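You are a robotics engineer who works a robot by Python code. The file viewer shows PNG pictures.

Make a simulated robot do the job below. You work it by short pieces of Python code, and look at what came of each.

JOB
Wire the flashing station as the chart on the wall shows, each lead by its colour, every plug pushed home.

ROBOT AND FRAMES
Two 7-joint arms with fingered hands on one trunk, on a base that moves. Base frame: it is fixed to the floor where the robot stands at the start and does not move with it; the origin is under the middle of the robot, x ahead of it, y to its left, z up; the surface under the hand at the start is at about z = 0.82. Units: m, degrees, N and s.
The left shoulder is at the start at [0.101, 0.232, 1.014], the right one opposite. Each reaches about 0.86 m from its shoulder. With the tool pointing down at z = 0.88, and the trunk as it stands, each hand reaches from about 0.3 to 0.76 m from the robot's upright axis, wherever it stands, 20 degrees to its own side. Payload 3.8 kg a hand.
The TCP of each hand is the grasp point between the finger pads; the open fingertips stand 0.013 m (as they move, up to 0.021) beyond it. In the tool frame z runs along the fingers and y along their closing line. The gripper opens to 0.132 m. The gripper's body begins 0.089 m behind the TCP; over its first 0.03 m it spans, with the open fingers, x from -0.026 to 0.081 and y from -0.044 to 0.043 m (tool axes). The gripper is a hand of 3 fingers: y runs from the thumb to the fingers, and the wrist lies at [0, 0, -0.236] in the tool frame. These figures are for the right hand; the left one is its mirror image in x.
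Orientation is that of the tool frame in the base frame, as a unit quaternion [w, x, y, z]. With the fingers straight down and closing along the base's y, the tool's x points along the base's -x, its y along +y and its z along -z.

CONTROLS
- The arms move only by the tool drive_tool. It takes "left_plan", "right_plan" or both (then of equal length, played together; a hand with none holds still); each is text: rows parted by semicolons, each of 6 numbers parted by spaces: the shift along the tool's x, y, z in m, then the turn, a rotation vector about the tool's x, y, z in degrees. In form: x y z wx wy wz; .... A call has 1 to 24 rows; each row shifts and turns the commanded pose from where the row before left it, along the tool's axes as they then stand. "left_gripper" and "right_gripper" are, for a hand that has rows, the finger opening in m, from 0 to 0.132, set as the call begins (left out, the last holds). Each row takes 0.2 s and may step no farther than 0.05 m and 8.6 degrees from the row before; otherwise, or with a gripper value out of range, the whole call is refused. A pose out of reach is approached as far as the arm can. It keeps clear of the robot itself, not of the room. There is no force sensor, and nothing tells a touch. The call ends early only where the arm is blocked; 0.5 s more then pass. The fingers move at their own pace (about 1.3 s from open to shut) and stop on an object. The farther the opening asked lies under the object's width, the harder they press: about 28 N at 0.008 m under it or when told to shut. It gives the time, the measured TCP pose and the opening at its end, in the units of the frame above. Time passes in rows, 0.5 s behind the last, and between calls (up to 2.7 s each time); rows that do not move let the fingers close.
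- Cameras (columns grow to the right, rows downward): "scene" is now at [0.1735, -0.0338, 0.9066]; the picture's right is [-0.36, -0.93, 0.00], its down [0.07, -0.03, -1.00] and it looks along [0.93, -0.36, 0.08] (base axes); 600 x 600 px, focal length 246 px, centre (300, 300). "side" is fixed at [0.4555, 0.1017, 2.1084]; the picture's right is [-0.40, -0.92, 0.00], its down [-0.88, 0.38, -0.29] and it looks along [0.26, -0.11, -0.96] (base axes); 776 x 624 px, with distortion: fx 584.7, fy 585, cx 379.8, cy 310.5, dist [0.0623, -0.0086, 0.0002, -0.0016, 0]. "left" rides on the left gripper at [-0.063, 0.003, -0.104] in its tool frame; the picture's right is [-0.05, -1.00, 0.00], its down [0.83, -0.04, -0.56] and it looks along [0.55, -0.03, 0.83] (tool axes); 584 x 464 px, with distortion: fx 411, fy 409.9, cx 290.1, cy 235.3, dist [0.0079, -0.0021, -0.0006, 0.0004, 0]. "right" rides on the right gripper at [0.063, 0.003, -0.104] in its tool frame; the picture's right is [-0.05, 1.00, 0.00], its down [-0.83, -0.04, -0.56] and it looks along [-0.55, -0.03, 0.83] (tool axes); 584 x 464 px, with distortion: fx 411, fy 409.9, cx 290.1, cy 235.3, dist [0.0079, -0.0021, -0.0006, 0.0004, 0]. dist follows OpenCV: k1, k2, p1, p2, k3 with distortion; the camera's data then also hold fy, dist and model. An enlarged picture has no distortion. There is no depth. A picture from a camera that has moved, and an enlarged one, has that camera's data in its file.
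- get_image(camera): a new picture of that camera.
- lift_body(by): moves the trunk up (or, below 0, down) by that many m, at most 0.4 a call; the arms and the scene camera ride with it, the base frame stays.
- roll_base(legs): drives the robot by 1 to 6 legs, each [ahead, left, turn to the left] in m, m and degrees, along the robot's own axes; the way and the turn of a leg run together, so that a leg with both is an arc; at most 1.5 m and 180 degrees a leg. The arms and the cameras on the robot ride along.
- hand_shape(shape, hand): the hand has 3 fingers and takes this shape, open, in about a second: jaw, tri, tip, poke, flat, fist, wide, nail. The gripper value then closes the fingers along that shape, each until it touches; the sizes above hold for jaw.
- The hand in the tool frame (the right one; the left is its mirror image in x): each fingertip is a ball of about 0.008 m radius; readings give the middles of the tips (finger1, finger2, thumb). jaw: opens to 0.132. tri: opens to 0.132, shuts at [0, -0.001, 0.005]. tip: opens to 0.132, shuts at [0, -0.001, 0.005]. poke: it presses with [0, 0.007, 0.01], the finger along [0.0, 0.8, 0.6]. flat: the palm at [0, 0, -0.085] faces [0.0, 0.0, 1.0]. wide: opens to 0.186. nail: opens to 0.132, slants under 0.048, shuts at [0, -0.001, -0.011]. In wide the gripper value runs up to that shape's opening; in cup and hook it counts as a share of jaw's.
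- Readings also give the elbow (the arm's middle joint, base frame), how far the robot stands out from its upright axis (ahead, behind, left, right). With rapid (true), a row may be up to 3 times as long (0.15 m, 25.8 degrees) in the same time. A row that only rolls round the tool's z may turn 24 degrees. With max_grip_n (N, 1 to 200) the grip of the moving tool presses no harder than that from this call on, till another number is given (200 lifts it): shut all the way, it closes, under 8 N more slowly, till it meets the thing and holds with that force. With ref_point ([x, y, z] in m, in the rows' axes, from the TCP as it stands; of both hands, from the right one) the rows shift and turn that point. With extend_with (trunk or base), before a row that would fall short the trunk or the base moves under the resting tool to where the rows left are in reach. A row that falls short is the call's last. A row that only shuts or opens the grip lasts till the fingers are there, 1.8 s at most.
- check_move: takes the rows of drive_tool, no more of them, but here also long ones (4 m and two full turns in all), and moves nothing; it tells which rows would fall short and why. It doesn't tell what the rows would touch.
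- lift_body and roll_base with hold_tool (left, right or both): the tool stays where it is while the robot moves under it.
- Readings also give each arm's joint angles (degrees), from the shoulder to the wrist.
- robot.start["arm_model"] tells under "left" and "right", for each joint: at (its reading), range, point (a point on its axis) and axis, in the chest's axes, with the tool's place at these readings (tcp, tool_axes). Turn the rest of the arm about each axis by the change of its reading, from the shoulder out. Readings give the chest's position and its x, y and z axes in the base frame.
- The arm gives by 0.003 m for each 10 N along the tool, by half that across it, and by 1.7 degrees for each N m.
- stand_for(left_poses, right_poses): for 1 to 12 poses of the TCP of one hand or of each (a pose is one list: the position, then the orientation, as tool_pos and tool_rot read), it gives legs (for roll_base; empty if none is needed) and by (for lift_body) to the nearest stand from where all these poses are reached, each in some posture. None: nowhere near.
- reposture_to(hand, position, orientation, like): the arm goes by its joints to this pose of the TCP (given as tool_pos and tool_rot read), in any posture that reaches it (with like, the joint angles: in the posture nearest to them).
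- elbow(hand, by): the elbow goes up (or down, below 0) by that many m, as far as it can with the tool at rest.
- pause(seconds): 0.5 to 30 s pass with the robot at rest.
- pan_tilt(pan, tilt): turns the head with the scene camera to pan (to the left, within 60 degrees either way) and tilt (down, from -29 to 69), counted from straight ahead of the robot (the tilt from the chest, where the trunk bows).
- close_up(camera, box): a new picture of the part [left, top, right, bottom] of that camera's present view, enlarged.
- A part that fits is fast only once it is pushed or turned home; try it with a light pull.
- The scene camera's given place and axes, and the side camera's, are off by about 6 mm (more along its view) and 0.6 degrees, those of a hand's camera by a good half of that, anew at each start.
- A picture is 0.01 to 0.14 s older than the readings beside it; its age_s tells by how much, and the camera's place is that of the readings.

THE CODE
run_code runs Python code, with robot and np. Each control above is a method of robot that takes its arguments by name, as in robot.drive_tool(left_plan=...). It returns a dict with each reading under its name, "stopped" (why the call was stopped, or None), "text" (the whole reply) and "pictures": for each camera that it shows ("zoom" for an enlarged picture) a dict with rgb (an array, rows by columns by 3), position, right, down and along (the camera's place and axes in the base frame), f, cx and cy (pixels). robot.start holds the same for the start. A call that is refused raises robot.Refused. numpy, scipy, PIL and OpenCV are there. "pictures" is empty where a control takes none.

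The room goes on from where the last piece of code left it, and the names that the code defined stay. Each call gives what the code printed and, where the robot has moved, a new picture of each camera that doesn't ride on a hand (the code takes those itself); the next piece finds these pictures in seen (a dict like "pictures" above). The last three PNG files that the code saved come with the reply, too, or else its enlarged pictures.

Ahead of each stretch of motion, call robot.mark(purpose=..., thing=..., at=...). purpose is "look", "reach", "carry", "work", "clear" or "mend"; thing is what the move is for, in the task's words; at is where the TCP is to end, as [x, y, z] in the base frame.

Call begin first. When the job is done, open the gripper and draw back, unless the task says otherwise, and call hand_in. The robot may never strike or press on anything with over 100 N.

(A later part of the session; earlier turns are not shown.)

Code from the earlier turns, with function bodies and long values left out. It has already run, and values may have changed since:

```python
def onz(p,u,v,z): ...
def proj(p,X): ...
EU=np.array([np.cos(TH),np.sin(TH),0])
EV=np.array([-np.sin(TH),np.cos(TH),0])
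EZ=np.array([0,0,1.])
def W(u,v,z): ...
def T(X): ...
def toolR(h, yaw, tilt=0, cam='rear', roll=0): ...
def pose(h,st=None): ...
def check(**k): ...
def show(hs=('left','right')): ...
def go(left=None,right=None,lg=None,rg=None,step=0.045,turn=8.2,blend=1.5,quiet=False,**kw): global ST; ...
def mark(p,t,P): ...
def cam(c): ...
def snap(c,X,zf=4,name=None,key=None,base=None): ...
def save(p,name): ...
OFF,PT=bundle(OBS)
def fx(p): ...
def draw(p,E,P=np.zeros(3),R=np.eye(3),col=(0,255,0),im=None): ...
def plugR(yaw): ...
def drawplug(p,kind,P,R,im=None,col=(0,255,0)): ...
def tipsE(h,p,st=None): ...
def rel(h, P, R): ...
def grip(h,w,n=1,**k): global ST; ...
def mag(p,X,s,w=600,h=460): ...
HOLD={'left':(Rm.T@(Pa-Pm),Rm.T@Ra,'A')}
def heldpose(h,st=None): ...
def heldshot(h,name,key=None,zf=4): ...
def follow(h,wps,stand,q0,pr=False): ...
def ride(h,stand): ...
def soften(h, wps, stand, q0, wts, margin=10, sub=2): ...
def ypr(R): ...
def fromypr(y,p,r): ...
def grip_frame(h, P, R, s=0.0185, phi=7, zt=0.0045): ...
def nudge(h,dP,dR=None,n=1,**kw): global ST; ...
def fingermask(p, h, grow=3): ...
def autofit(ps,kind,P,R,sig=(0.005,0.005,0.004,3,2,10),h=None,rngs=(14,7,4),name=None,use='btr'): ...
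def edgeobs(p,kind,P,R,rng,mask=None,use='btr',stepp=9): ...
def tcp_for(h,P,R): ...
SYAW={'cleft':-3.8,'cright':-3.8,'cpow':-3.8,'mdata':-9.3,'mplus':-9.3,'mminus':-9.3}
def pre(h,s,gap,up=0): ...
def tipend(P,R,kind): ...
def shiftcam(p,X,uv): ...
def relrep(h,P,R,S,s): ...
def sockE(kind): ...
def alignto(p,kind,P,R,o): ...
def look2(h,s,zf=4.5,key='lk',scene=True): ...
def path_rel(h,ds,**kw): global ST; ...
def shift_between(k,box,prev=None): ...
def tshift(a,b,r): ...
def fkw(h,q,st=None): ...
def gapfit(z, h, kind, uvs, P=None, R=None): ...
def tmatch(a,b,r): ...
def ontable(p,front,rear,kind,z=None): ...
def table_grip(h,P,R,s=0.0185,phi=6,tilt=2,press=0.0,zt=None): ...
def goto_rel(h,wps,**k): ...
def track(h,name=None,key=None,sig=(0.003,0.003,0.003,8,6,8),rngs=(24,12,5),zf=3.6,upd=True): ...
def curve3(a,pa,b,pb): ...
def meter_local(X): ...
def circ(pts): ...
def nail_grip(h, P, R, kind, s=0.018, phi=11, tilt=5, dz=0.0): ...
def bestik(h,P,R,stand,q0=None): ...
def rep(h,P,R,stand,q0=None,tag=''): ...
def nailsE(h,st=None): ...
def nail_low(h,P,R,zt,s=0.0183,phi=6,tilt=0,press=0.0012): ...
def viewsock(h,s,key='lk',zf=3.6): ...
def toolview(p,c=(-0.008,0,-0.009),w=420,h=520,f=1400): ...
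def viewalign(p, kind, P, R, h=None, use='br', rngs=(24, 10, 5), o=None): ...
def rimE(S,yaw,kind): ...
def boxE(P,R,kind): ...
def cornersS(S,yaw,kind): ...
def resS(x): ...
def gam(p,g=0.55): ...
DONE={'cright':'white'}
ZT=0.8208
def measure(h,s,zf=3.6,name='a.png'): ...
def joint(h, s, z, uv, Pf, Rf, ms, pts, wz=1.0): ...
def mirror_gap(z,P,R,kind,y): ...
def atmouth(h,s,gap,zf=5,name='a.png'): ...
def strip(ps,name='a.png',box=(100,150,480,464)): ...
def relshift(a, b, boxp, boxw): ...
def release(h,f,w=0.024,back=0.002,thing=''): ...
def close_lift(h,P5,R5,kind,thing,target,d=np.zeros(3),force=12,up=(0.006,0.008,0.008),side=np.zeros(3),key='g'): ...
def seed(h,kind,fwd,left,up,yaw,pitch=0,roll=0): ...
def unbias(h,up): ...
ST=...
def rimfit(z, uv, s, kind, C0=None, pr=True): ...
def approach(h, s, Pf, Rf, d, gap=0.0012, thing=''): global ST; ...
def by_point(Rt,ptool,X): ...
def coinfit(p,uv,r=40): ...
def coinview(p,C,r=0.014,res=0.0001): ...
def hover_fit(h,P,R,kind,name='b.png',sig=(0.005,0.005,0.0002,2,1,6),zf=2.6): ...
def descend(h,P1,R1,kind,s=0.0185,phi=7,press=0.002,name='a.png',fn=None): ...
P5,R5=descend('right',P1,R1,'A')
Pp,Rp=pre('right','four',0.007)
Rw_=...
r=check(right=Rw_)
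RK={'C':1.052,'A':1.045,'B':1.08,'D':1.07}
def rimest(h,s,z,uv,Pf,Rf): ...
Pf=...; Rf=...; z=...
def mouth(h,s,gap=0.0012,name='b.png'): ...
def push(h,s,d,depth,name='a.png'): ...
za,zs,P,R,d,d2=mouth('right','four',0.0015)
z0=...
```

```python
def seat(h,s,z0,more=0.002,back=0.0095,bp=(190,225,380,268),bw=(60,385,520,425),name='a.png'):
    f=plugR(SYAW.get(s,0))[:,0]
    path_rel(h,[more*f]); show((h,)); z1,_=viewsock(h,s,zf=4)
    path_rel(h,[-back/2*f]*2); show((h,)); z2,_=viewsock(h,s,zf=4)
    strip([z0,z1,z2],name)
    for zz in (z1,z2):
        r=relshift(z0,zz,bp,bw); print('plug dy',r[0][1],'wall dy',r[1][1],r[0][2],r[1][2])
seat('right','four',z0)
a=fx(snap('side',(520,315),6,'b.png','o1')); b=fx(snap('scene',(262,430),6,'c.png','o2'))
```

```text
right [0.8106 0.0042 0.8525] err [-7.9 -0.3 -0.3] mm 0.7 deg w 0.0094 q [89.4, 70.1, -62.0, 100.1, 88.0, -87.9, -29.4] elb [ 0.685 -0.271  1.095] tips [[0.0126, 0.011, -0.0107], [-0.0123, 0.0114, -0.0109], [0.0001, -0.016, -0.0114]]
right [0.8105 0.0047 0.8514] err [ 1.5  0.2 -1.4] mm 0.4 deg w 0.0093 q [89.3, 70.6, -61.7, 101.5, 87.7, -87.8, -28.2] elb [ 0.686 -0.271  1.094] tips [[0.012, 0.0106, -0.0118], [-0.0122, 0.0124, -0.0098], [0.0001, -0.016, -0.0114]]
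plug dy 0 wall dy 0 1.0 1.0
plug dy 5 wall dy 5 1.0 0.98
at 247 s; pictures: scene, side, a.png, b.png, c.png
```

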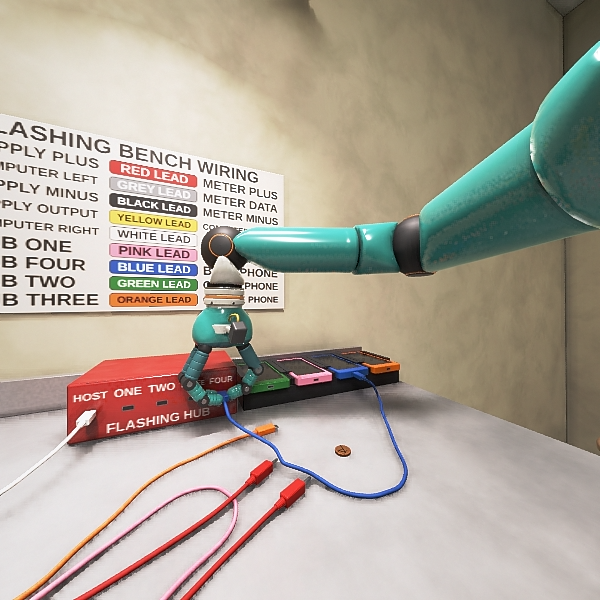

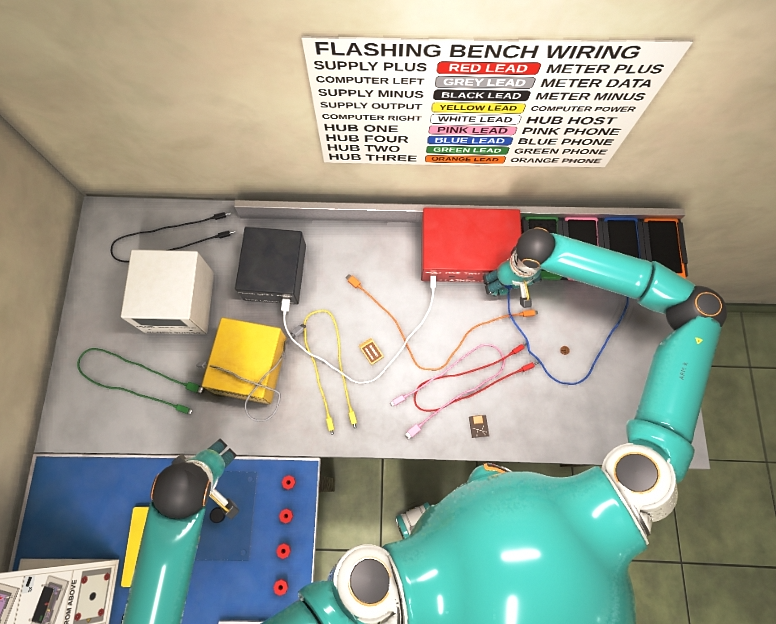

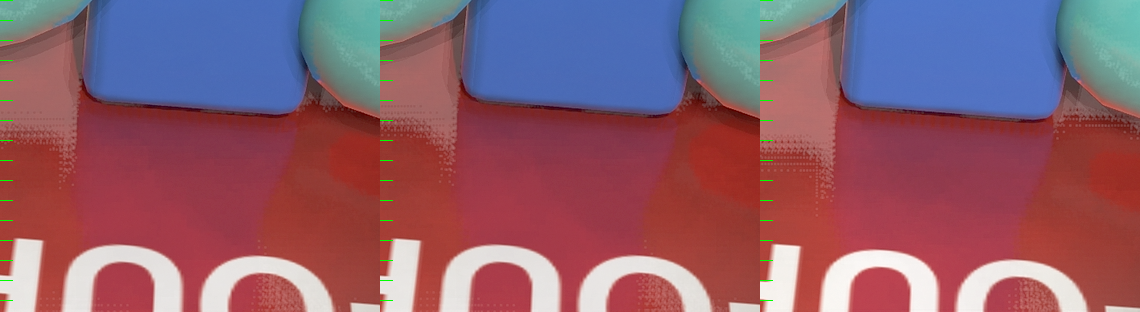

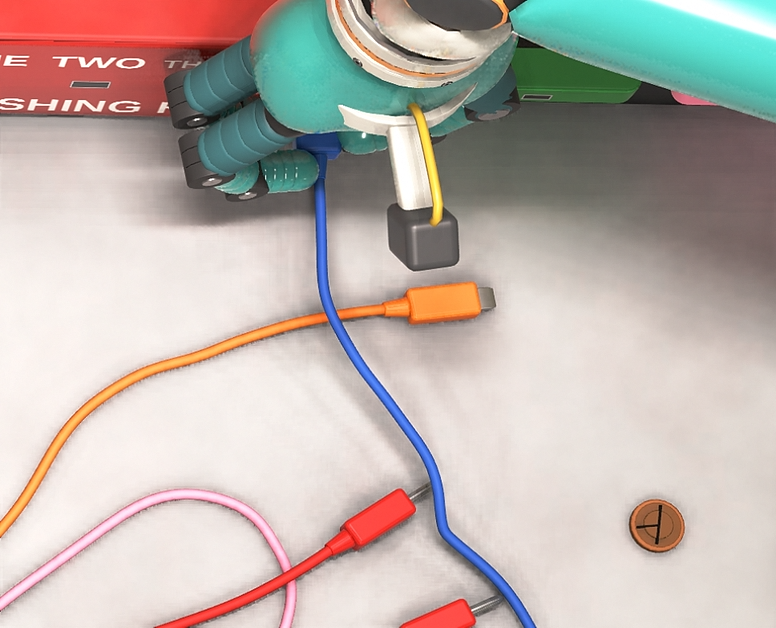

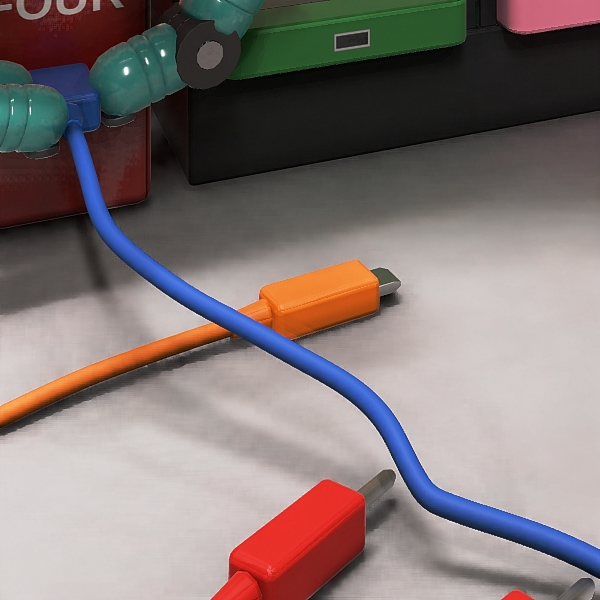

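```python
DONE['four']='blue'
P0,R0=ontable(a,(478,298),(409,304),'C',ZT); PO,RO=autofit([a,b],'C',P0,R0,sig=(0.004,0.004,0.0003,1,1,6),rngs=(12,7,4)); print(T(PO),ypr(RO))
Pg,Rg=nail_low('right',PO,RO,ZT,s=0.0183,phi=7)
Pc,Rc=release('right',EU,0.022,back=0.0015,thing='blue lead, large plug')
Rw_=[(Pc+0.022*EZ-0.003*EU,Rc,0.015),(Pc+0.04*EZ-0.035*EU-0.015*EV,toolR('right',-5)),(Pg+0.06*EZ-0.004*EU,toolR('right',-68)),(Pg+0.026*EZ-0.002*EU,Rg)]
r=check(right=Rw_)
if 'every row is in reach' in r['text']:
    mark('reach','orange lead, small plug',Pg)
    go(right=Rw_[:2],blend=1,quiet=True); go(right=Rw_[2:],blend=1,rg=0.018)
    P1,R1=hover_fit('right',PO,RO,'C')
    P5,R5=descend('right',P1,R1,'C')
    zs=fx(snap('scene',P1+0.015*EZ,5,'c.png'))
```

```text
auto dx [0.04 0.78 0.11] [0.2 0.4 1.2] sd [0.27 0.35 0.2 ] [0.9 0.7 1.1] n 84 in 64
[ 0.7595 -0.0623  0.8254] [-82.4722   0.374    0.2114]
N 14 every row is in reach
right fingertips at the last pose, as now bent (base frame): [[0.687, -0.348, 0.854], [0.683, -0.372, 0.854], [0.647, -0.353, 0.855]]
rows 10 clock 252.5
right [ 0.7559 -0.0443  0.843 ] err [ 0.8 -0.2  0.4] mm 0.2 deg w 0.0171 q [85.0, 81.3, -62.4, 116.2, 89.2, -84.0, 61.4] elb [ 0.653 -0.327  1.114] tips [[0.0127, 0.0164, -0.0116], [-0.0117, 0.0161, -0.0099], [-0.0002, -0.0174, -0.012]]
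auto dx [-1.25  1.1   0.07] [ 0.3  0.  -0.3] sd [0.18 0.1  0.2 ] [1.4 0.8 0.3] n 82 in 72
[ 0.7604 -0.0609  0.8255] [-82.8   0.4   0.6]
rows 4 clock 253.8
right [ 0.7563 -0.0421  0.8166] err [-1.   0.3  1.2] mm 0.2 deg w 0.017 q [82.6, 79.3, -63.6, 114.8, 86.4, -82.0, 61.6] elb [ 0.658 -0.321  1.098] tips [[0.0127, 0.0164, -0.0116], [-0.0117, 0.0161, -0.0099], [-0.0002, -0.0174, -0.012]]
auto dx [-1.17 -0.65  1.59] [-0.4 -0.3  0. ] sd [0.39 0.08 0.43] [1.1 0.6 0.2] n 95 in 90
in hand: front face fwd/left/up mm [18.05 -1.2  10.47] yaw/pitch(down+)/roll [-7.   0.2  0.4]
at 254 s; pictures: scene, side, b.png, a.png, c.png
```

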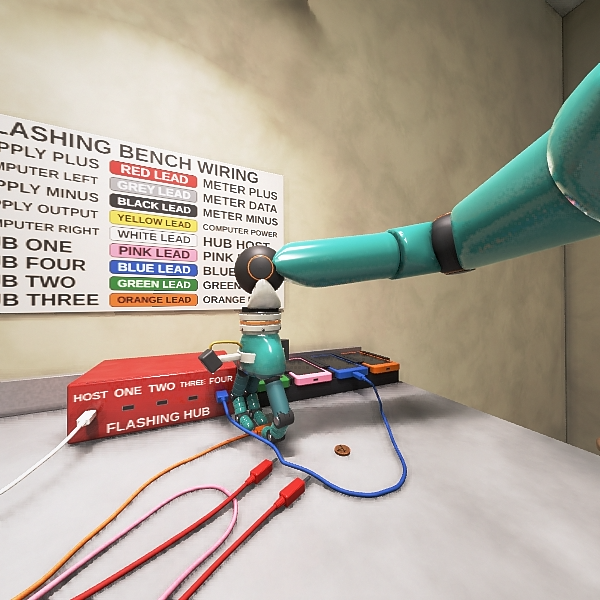

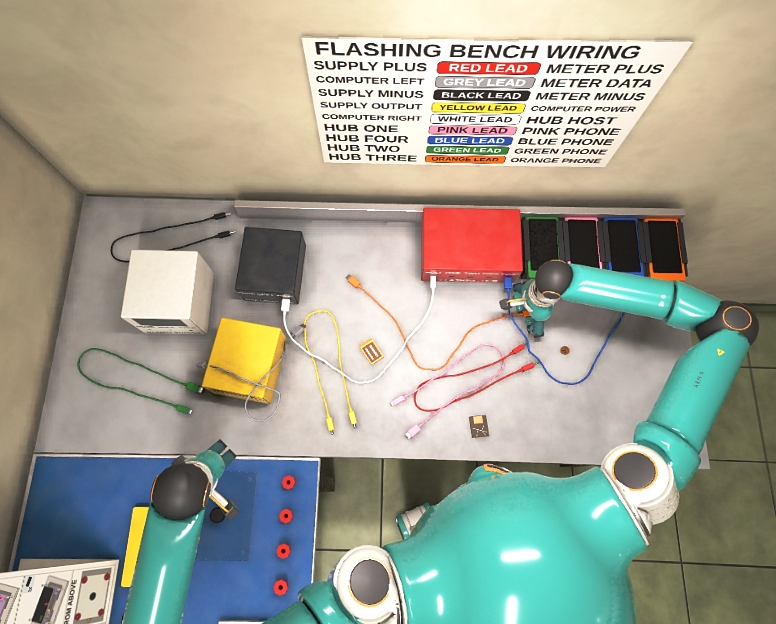

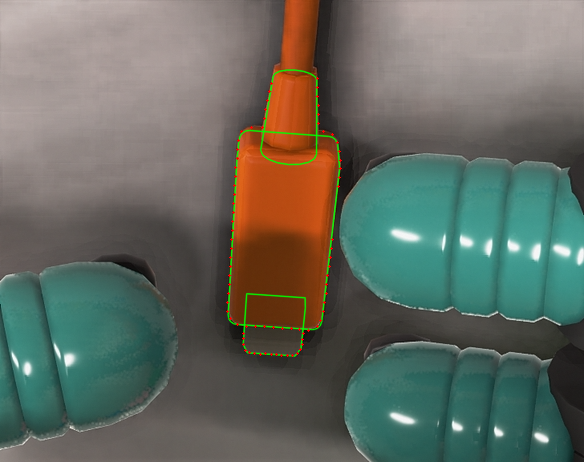

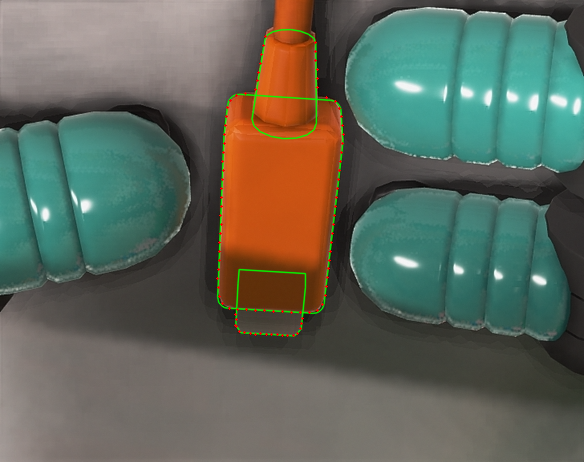

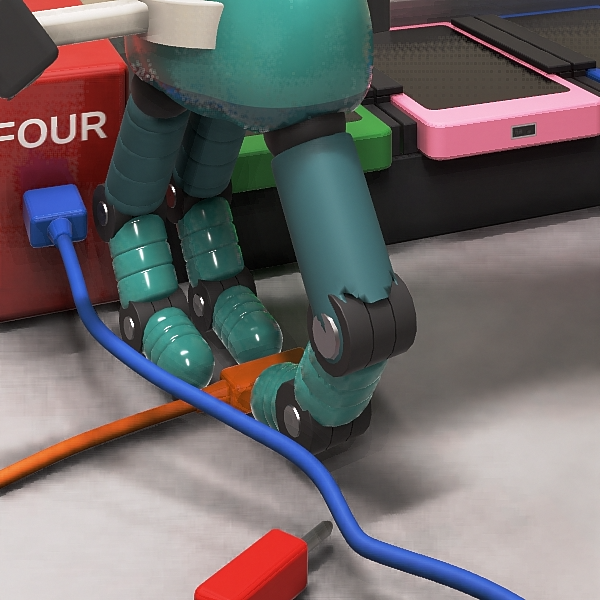

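```python
z=close_lift('right',P5,R5,'C','orange lead, small plug',PT['porange'],d=0.0014*R5[:,0],side=-0.008*EV,key='o3')
Rw_=[(W(0.76,-0.075,0.875),toolR('right',-72)),(W(0.785,-0.14,0.885),toolR('right',-65)),(W(0.79,-0.22,0.885),toolR('right',-60))]
r=check(right=Rw_)
if 'every row is in reach' in r['text'] and 0.006<ST['right_gripper_width']<0.0105:
    go(right=Rw_,step=0.025,blend=1.5); track('right','a.png','o4',zf=2.8,rngs=(12,7,4)); snap('side',(420,330),4,'b.png')
```

```text
right [ 0.756  -0.0511  0.8384] err [-1.5  0.6  1. ] mm 0.3 deg w 0.0074 q [83.6, 81.7, -62.0, 115.8, 89.0, -83.6, 60.5] elb [ 0.656 -0.329  1.108] tips [[0.0117, 0.0111, -0.0107], [-0.0118, 0.0105, -0.0105], [-0.0004, -0.0129, -0.0124]]
auto dx [ 1.51 -1.1   0.21] [-1.4 -0.3 -0.6] sd [0.61 0.08 0.67] [1.6 0.9 0.2] n 59 in 48
in hand: front face fwd/left/up mm [18.03 -2.3  10.68] yaw/pitch(down+)/roll [-7.6 -0.1 -0.9]
N 6 every row is in reach
right fingertips at the last pose, as now bent (base frame): [[0.634, -0.518, 0.897], [0.637, -0.542, 0.897], [0.611, -0.532, 0.898]]
rows 10 clock 258.2
right [ 0.7877 -0.22    0.887 ] err [-2.3  0.   2. ] mm 0.3 deg w 0.0073 q [74.6, 107.2, -58.2, 109.2, 102.5, -77.4, 14.2] elb [ 0.557 -0.406  1.18 ] tips [[0.0125, 0.0088, -0.0113], [-0.0118, 0.0105, -0.0105], [-0.0004, -0.0129, -0.0124]]
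auto dx [ 0.14 -0.02 -0.  ] [ 0.  -0.3 -0.1] sd [0.66 0.09 0.72] [1.5 0.8 0.2] n 57 in 50
in hand: front face fwd/left/up mm [18.17 -2.34 10.68] yaw/pitch(down+)/roll [-7.7 -0.4 -0.9]
at 258 s; pictures: scene, side, a.png, b.png
```

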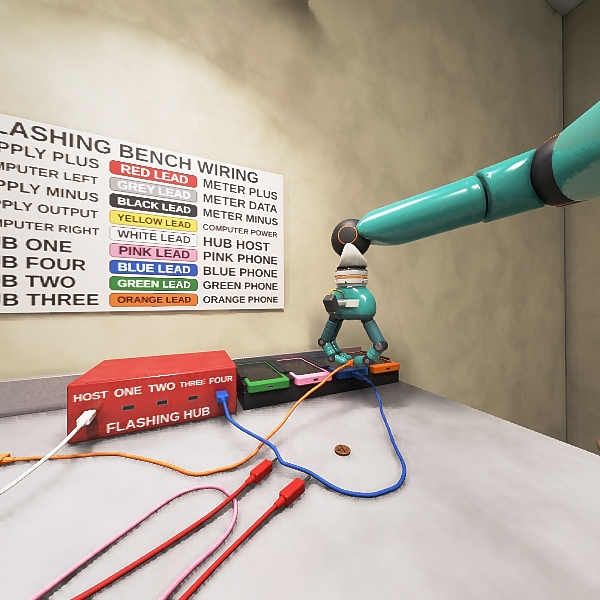

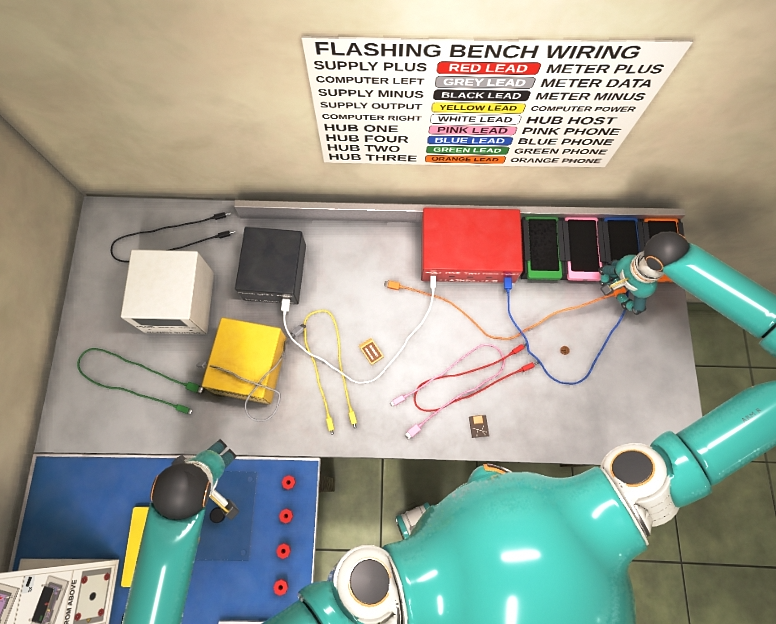

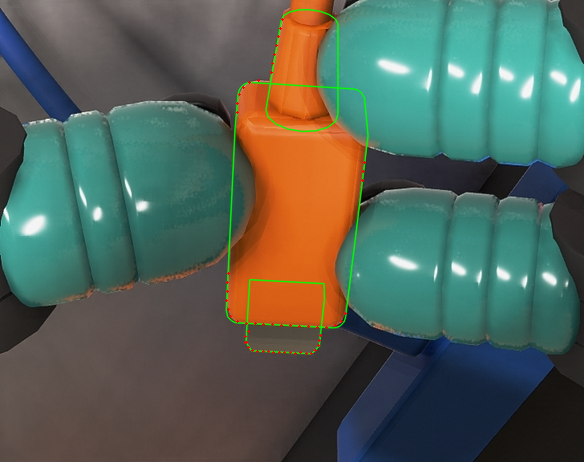

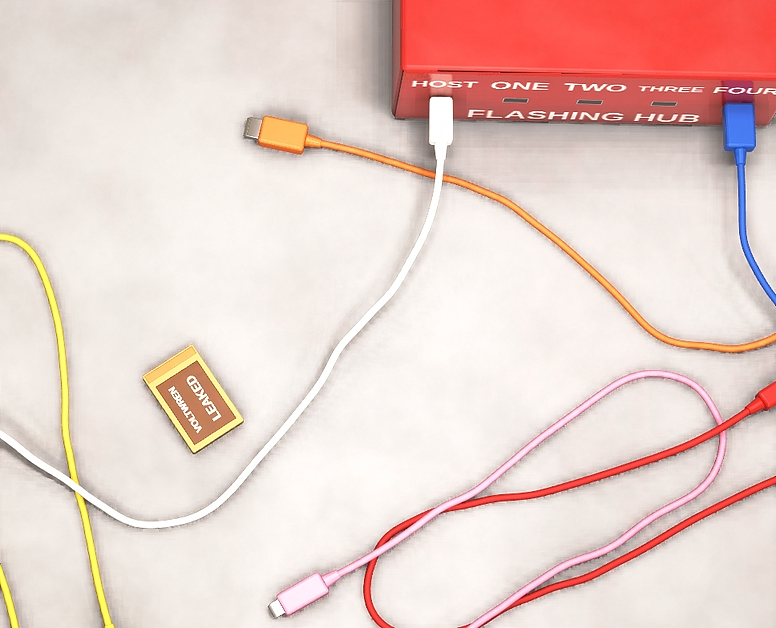

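```python
unbias('right',8.3)
Pp,Rp=pre('right','porange',0.007)
Rw_=[(W(0.765,-0.32,0.885),toolR('right',-62)),(W(0.745,-0.405,0.875),toolR('right',-45)),(Pp-0.028*EU-0.012*EV+0.008*EZ,toolR('right',-3)),(Pp-0.008*EU,Rp,0.02),(Pp,Rp,0.01)]
r=check(right=Rw_)
if 'every row is in reach' in r['text']:
    go(right=Rw_,step=0.028,blend=1.2)
    z,zs,Pf,Rf,uv,X,im=measure('right','porange'); S,d=rimest('right','porange',z,uv,Pf,Rf); snap('side',(500,330),3.5,'b.png')
```

```text
hold [-20.2  -2.5  -8.3]
N 14 every row is in reach
right fingertips at the last pose, as now bent (base frame): [[0.565, -0.637, 0.865], [0.588, -0.643, 0.865], [0.57, -0.663, 0.865]]
rows 16 clock 261.6
right [ 0.7949 -0.3494  0.8536] err [ 1.2 -0.1  0.7] mm 0.3 deg w 0.007 q [73.6, 114.3, -74.0, 95.5, 110.9, -66.6, -79.5] elb [ 0.527 -0.417  1.2  ] tips [[0.0125, 0.0088, -0.0113], [-0.0118, 0.0105, -0.0105], [-0.0004, -0.0129, -0.0124]]
auto dx [ 0.21 -0.27  0.02] [-0.3  0.1 -0.8] sd [0.21 0.14 0.2 ] [1.4 1.  0.5] n 31 in 26
in hand: front face fwd/left/up mm [20.4  -2.77  8.33] yaw/pitch(down+)/roll [-8.5 -0.4 -1.2]
socket px [279.7 340.6] [ 0.8281 -0.3495  0.8624] score 1.80
socket from tip: ahead/left/up mm [5.54 0.1  0.78] plug yaw/pitch/roll [-0.6  0.3 -0.3]
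by size: [ 0.8294 -0.3495  0.8611] socket from tip: ahead/left/up mm [ 6.87  0.08 -0.61] plug yaw/pitch/roll [-0.6  0.3 -0.3]
at 262 s; pictures: scene, side, a.png, b.png
```

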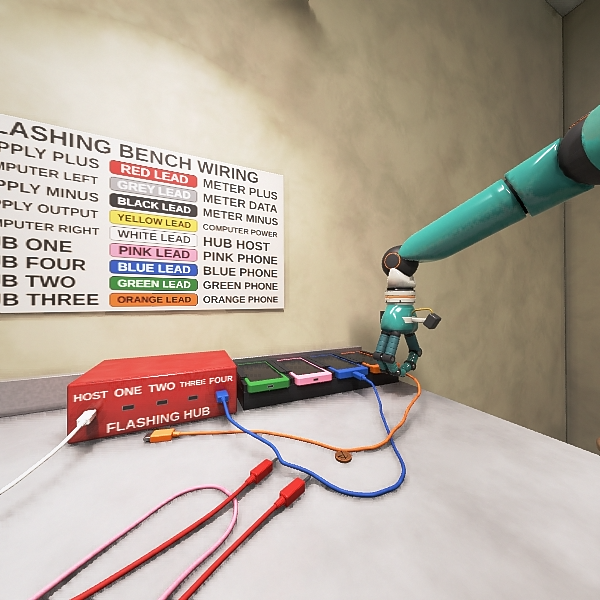

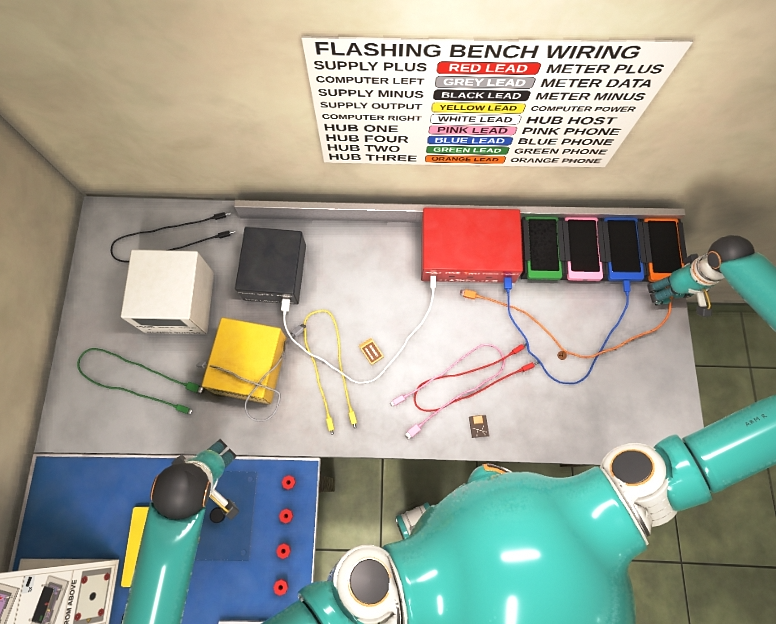

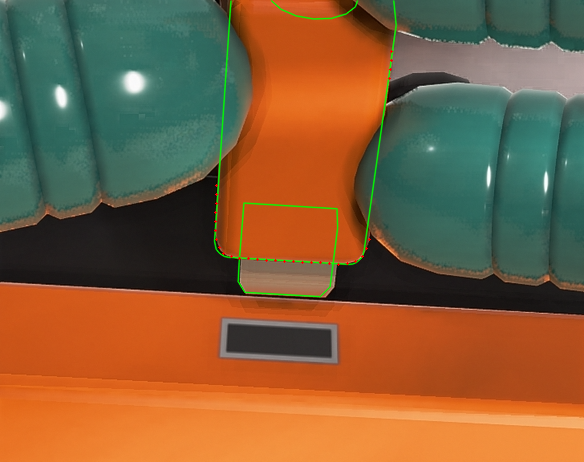

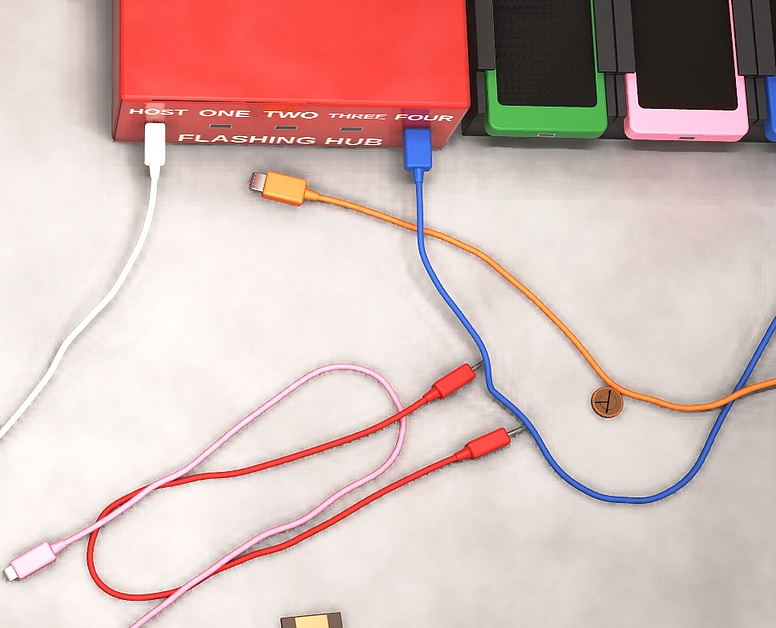

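```python
S=approach('right','porange',Pf,Rf,d,gap=0.0013,thing='orange lead, small plug into the orange phone')
za,zs,P,R,d,d2=mouth('right','porange',0.0013)
if abs(d2[1])<0.0015 and abs(d2[2])<0.0015 and abs(d2[0]-0.0013)<0.002 and abs(d[2]-d2[2])<0.0018:
    z0=push('right','porange',0.3*d+0.7*d2,0.0135)
```

```text
right [ 0.799  -0.349   0.8516] err [-0.3  0.5 -0.5] mm 0.2 deg w 0.007 q [73.6, 113.8, -74.0, 94.5, 111.3, -66.4, -80.6] elb [ 0.528 -0.418  1.201] tips [[0.0125, 0.0088, -0.0113], [-0.0118, 0.0105, -0.0105], [-0.0004, -0.0129, -0.0124]]
shift [-0.1  0.2] n 41 in 31
score 1.67
socket from tip: ahead/left/up mm [ 1.3  -0.2   1.85] plug yaw/pitch/roll [-0.2  0.   0.1]
by size: [ 0.8292 -0.3491  0.8602] socket from tip: ahead/left/up mm [ 2.64 -0.19  0.41] plug yaw/pitch/roll [-0.2  0.   0.1]
right [ 0.8108 -0.3498  0.8532] err [-4.2 -0.1  0.2] mm 0.4 deg w 0.0063 q [74.0, 111.6, -73.1, 91.2, 111.1, -68.5, -81.4] elb [ 0.537 -0.414  1.194] tips [[0.0125, 0.0088, -0.0113], [-0.0115, 0.0111, -0.0099], [-0.0004, -0.0129, -0.0124]]
at 264 s; pictures: scene, side, b.png, a.png
```

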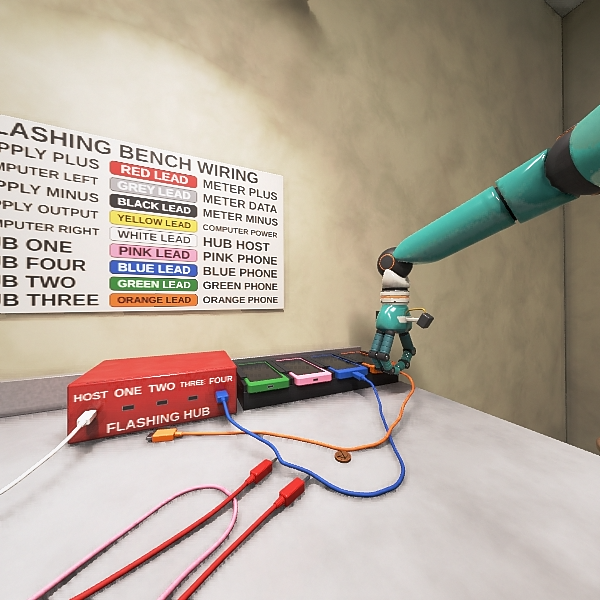

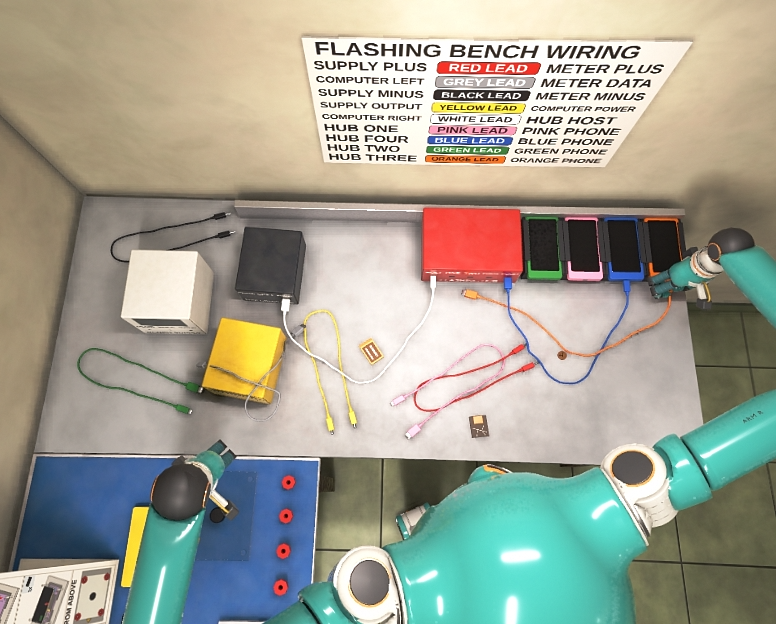

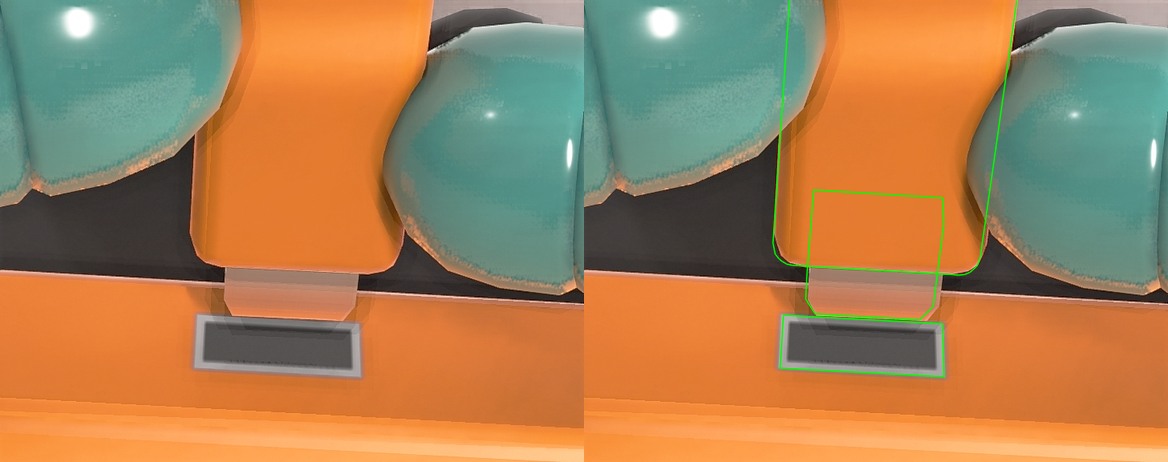

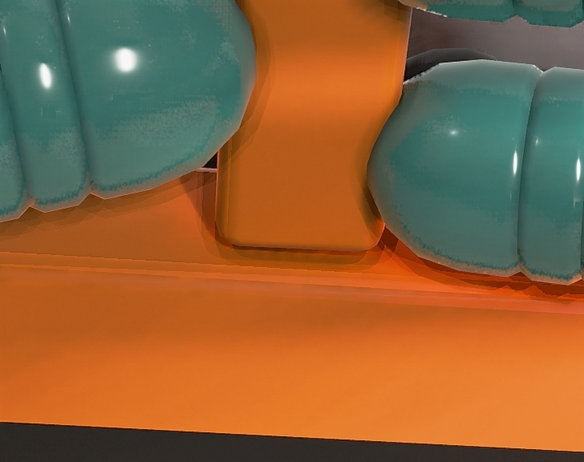

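```python
seat('right','porange',z0,more=0.002,back=0.008,bp=(205,225,350,262),bw=(30,400,540,458))
a=fx(snap('side',(475,305),6,'b.png','o5')); b=fx(snap('scene',(165,435),6,'c.png','o6'))
```

```text
right [ 0.8109 -0.3496  0.853 ] err [-6.1  0.1  0. ] mm 0.6 deg w 0.006 q [74.0, 111.4, -73.1, 91.0, 111.0, -68.6, -81.4] elb [ 0.541 -0.413  1.19 ] tips [[0.012, 0.011, -0.0107], [-0.0115, 0.0111, -0.0099], [-0.0004, -0.0129, -0.0124]]
right [ 0.8099 -0.3493  0.853 ] err [0.9 0.4 0. ] mm 0.2 deg w 0.006 q [73.7, 112.2, -73.1, 92.1, 111.1, -67.6, -81.0] elb [ 0.537 -0.413  1.196] tips [[0.0119, 0.0094, -0.0113], [-0.0115, 0.0111, -0.0099], [-0.0004, -0.0129, -0.0124]]
plug dy 0 wall dy 0 0.96 1.0
plug dy 3 wall dy 0 0.95 1.0
at 265 s; pictures: scene, side, a.png, b.png, c.png
```

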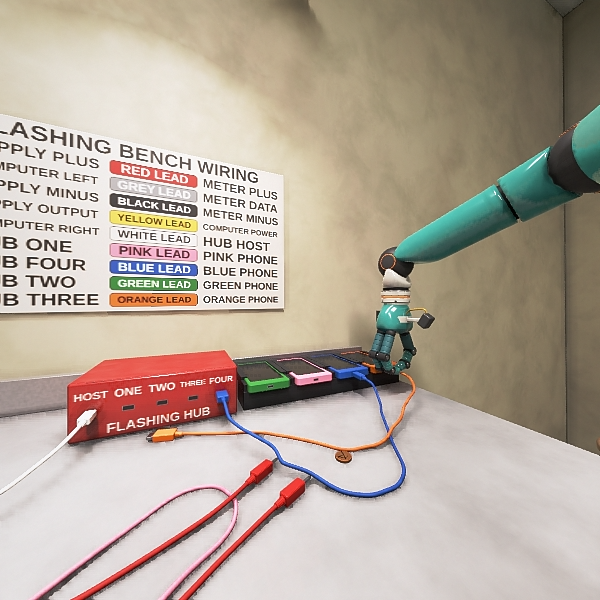

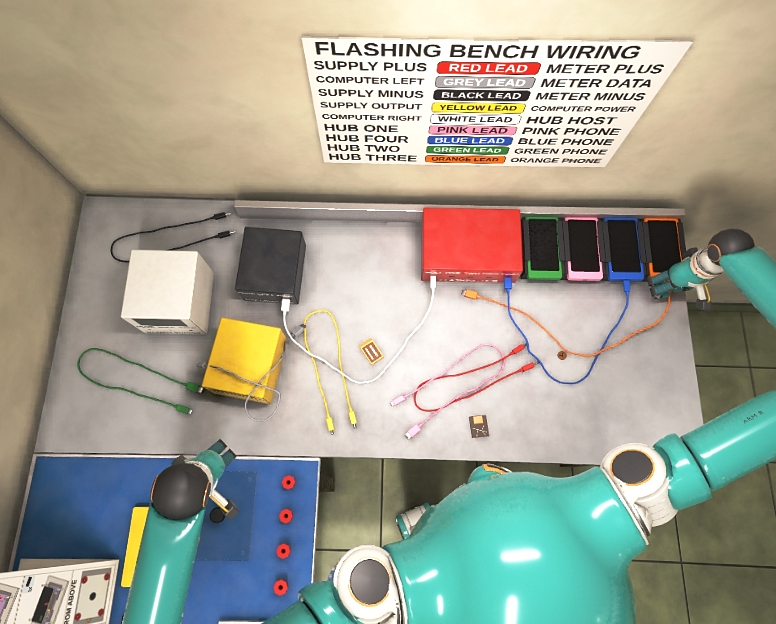

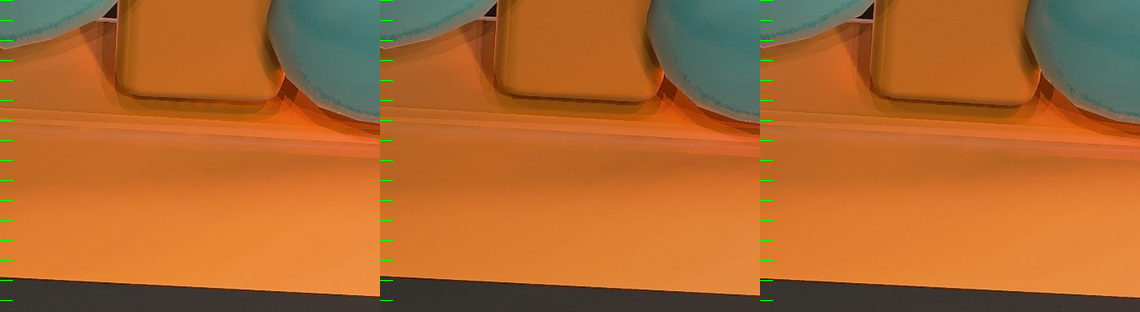

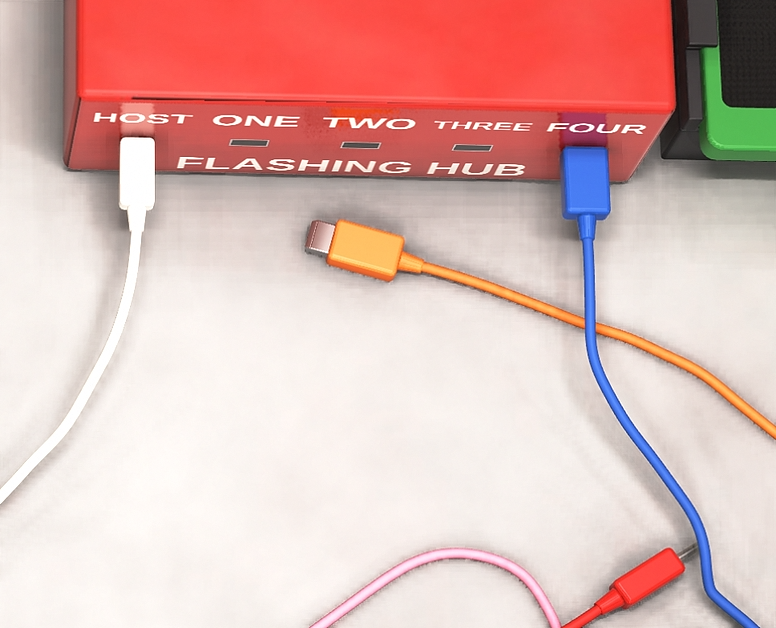

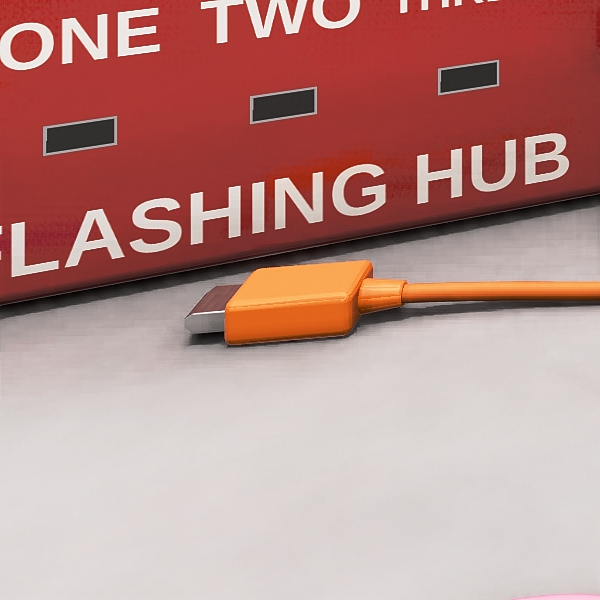

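```python
DONE['porange']='orange'
P0,R0=ontable(a,(333,241),(400,255),'A',ZT); PO,RO=autofit([a,b],'A',P0,R0,sig=(0.004,0.004,0.0003,1,1,6),rngs=(12,7,4)); print(T(PO),ypr(RO))
Rk=toolR('right',87); Xt=PO-0.019*RO[:,0]; tv=T(Xt)[1]; Pk=W(0.7445,tv+0.004,ZT+0.018)
Pc,Rc=release('right',EU,0.022,back=0.0015,thing='orange lead, small plug')
w1=[(Pc+0.022*EZ-0.003*EU,Rc,0.015),(Pc+0.06*EZ-0.03*EU+0.04*EV,toolR('right',12)),(W(0.745,-0.06,0.93),toolR('right',60)),(Pk+0.085*EZ-0.004*EU,Rk)]
r=check(right=w1+[(Pk,Rk)])
if 'every row is in reach' in r['text']:
    mark('reach','orange lead, large plug',Pk)
    go(right=w1,blend=1.5,quiet=True)
    ST=robot.hand_shape(shape='jaw',hand='right')
    go(right=[(Pk+0.045*EZ-0.003*EU,Rk,0.03),(Pk+0.016*EZ-0.002*EU,Rk,0.015)],blend=0.5)
    z=fx(cam('right')); save(z,'a.png'); zs=fx(snap('scene',Xt+0.025*EZ,4,key='o7')); save(draw(zs,tipsE('right',zs),im=drawplug(zs,'A',PO,RO)),'b.png'); snap('side',(478,305),6,'c.png')
```

```text
auto dx [ 0.9  -1.6   0.32] [-0.4 -0.1 -4.3] sd [0.2  0.36 0.18] [0.8 0.6 1.1] n 109 in 86
[0.8036 0.0941 0.8261] [74.3233 -0.0675 -0.3489]
N 16 every row is in reach
right fingertips at the last pose, as now bent (base frame): [[0.686, -0.241, 0.851], [0.697, -0.22, 0.851], [0.727, -0.249, 0.852]]
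rows 4 clock 271.6
right [0.7404 0.0792 0.8559] err [-2.1 -0.6  1.1] mm 0.3 deg w 0.1318 q [95.8, 61.4, -65.8, 108.5, 88.0, -90.3, -88.4] elb [ 0.704 -0.217  1.092] tips [[0.012, 0.0737, 0.0047], [-0.012, 0.0728, 0.0055], [0.0005, -0.0751, 0.004]]
at 272 s; pictures: scene, side, a.png, b.png, c.png
```

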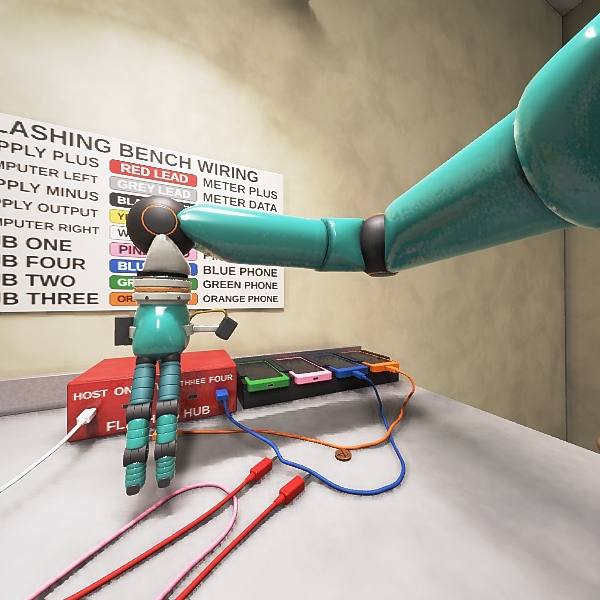

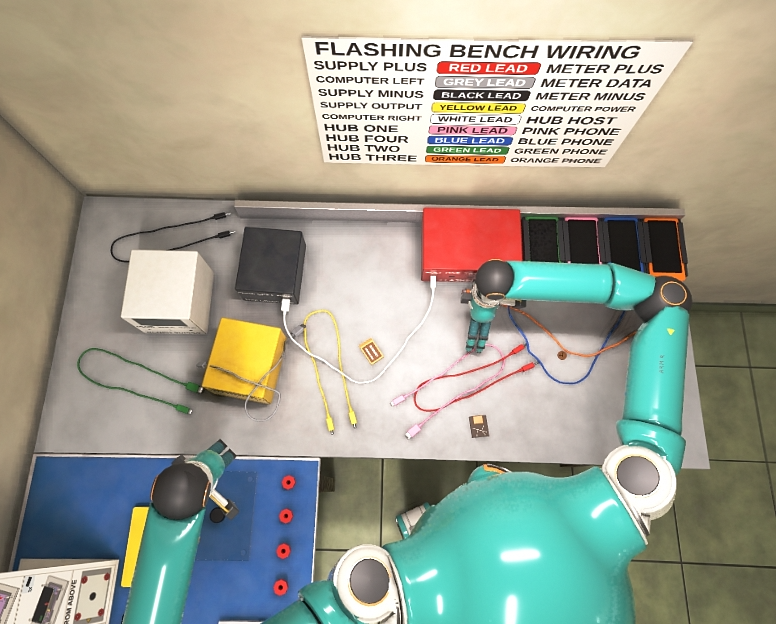

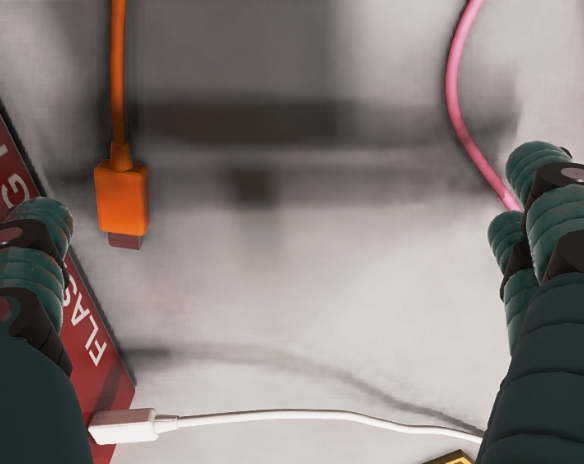

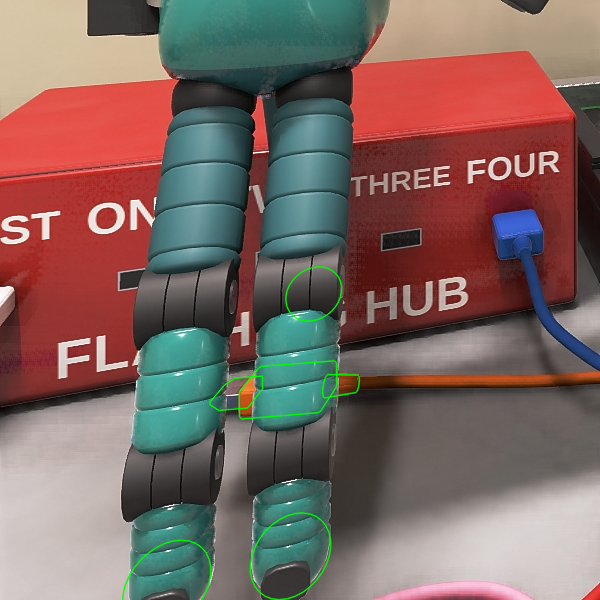

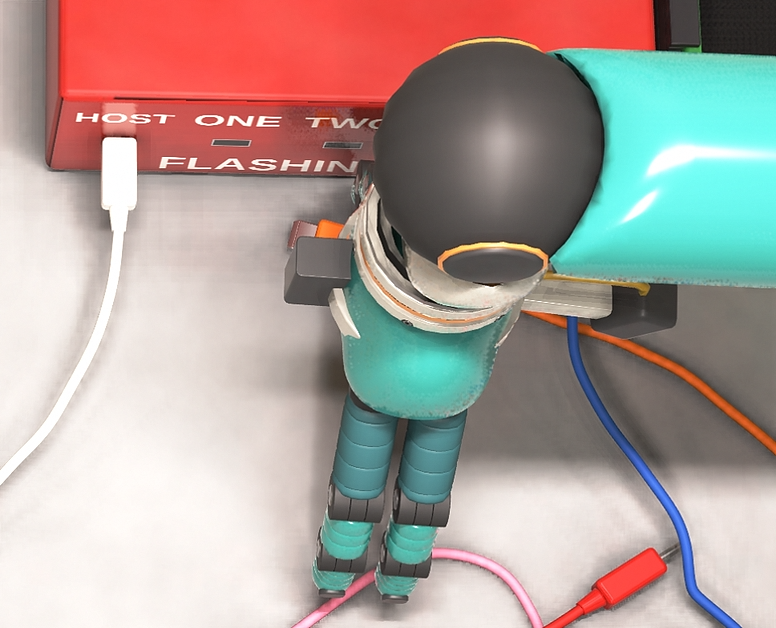

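```python
P1,R1=hover_fit('right',PO,RO,'A',name='a.png',zf=3)
print('wall foot',T(onz(z,45,192,ZT)),T(onz(z,130,365,ZT)))
Xt=P1-0.019*R1[:,0]; far=T(Xt)[0]+0.0088; Pm,Rm=pose('right'); th=Pm+Rm@[0,-0.075,0.004]; print('far side',far,'thumb',T(th))
ut=(far+0.009+0.831-0.009)/2; d=W(ut,T(Xt)[1]-0.002,ZT+0.0135)-th; print(T(d))
if abs(T(d)[0])<0.007:
    mark('work','orange lead, large plug: rake it off the hub',Pm+d)
    path_rel('right',[d*[1,1,0.3],d*[0,0,0.4],d*[0,0,0.3]])
    path_rel('right',[np.zeros(3),0.001*EU,0.002*EU-0.001*EZ,0.002*EU-0.001*EZ,np.zeros(3)],right_gripper=0.027,max_grip_n=12); show(('right',))
    z=fx(snap('right',(290,232),1.5,'b.png',key='o8'))
```

```text
auto dx [-0.03 -1.59 -0.01] [-1.5 -0.1 -0.3] sd [0.17 0.1  0.19] [1.3 0.6 0.3] n 111 in 75
[0.8052 0.0936 0.8261] [74.  -0.2 -1.8]
wall foot [0.8336 0.0777 0.8208] [0.8337 0.1814 0.8208]
far side 0.8087379502416946 thumb [0.8153 0.0753 0.8517]
[ 0.0046 -0.002  -0.0174]
right [0.7516 0.0777 0.8369] err [-0.5 -0.   1.5] mm 0.3 deg w 0.0284 q [93.9, 60.7, -66.6, 106.0, 86.0, -88.6, -90.7] elb [ 0.705 -0.217  1.083] tips [[0.0113, 0.0209, 0.0053], [-0.0122, 0.0219, 0.0054], [-0.0002, -0.0217, 0.0044]]
at 276 s; pictures: scene, side, a.png, b.png
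```

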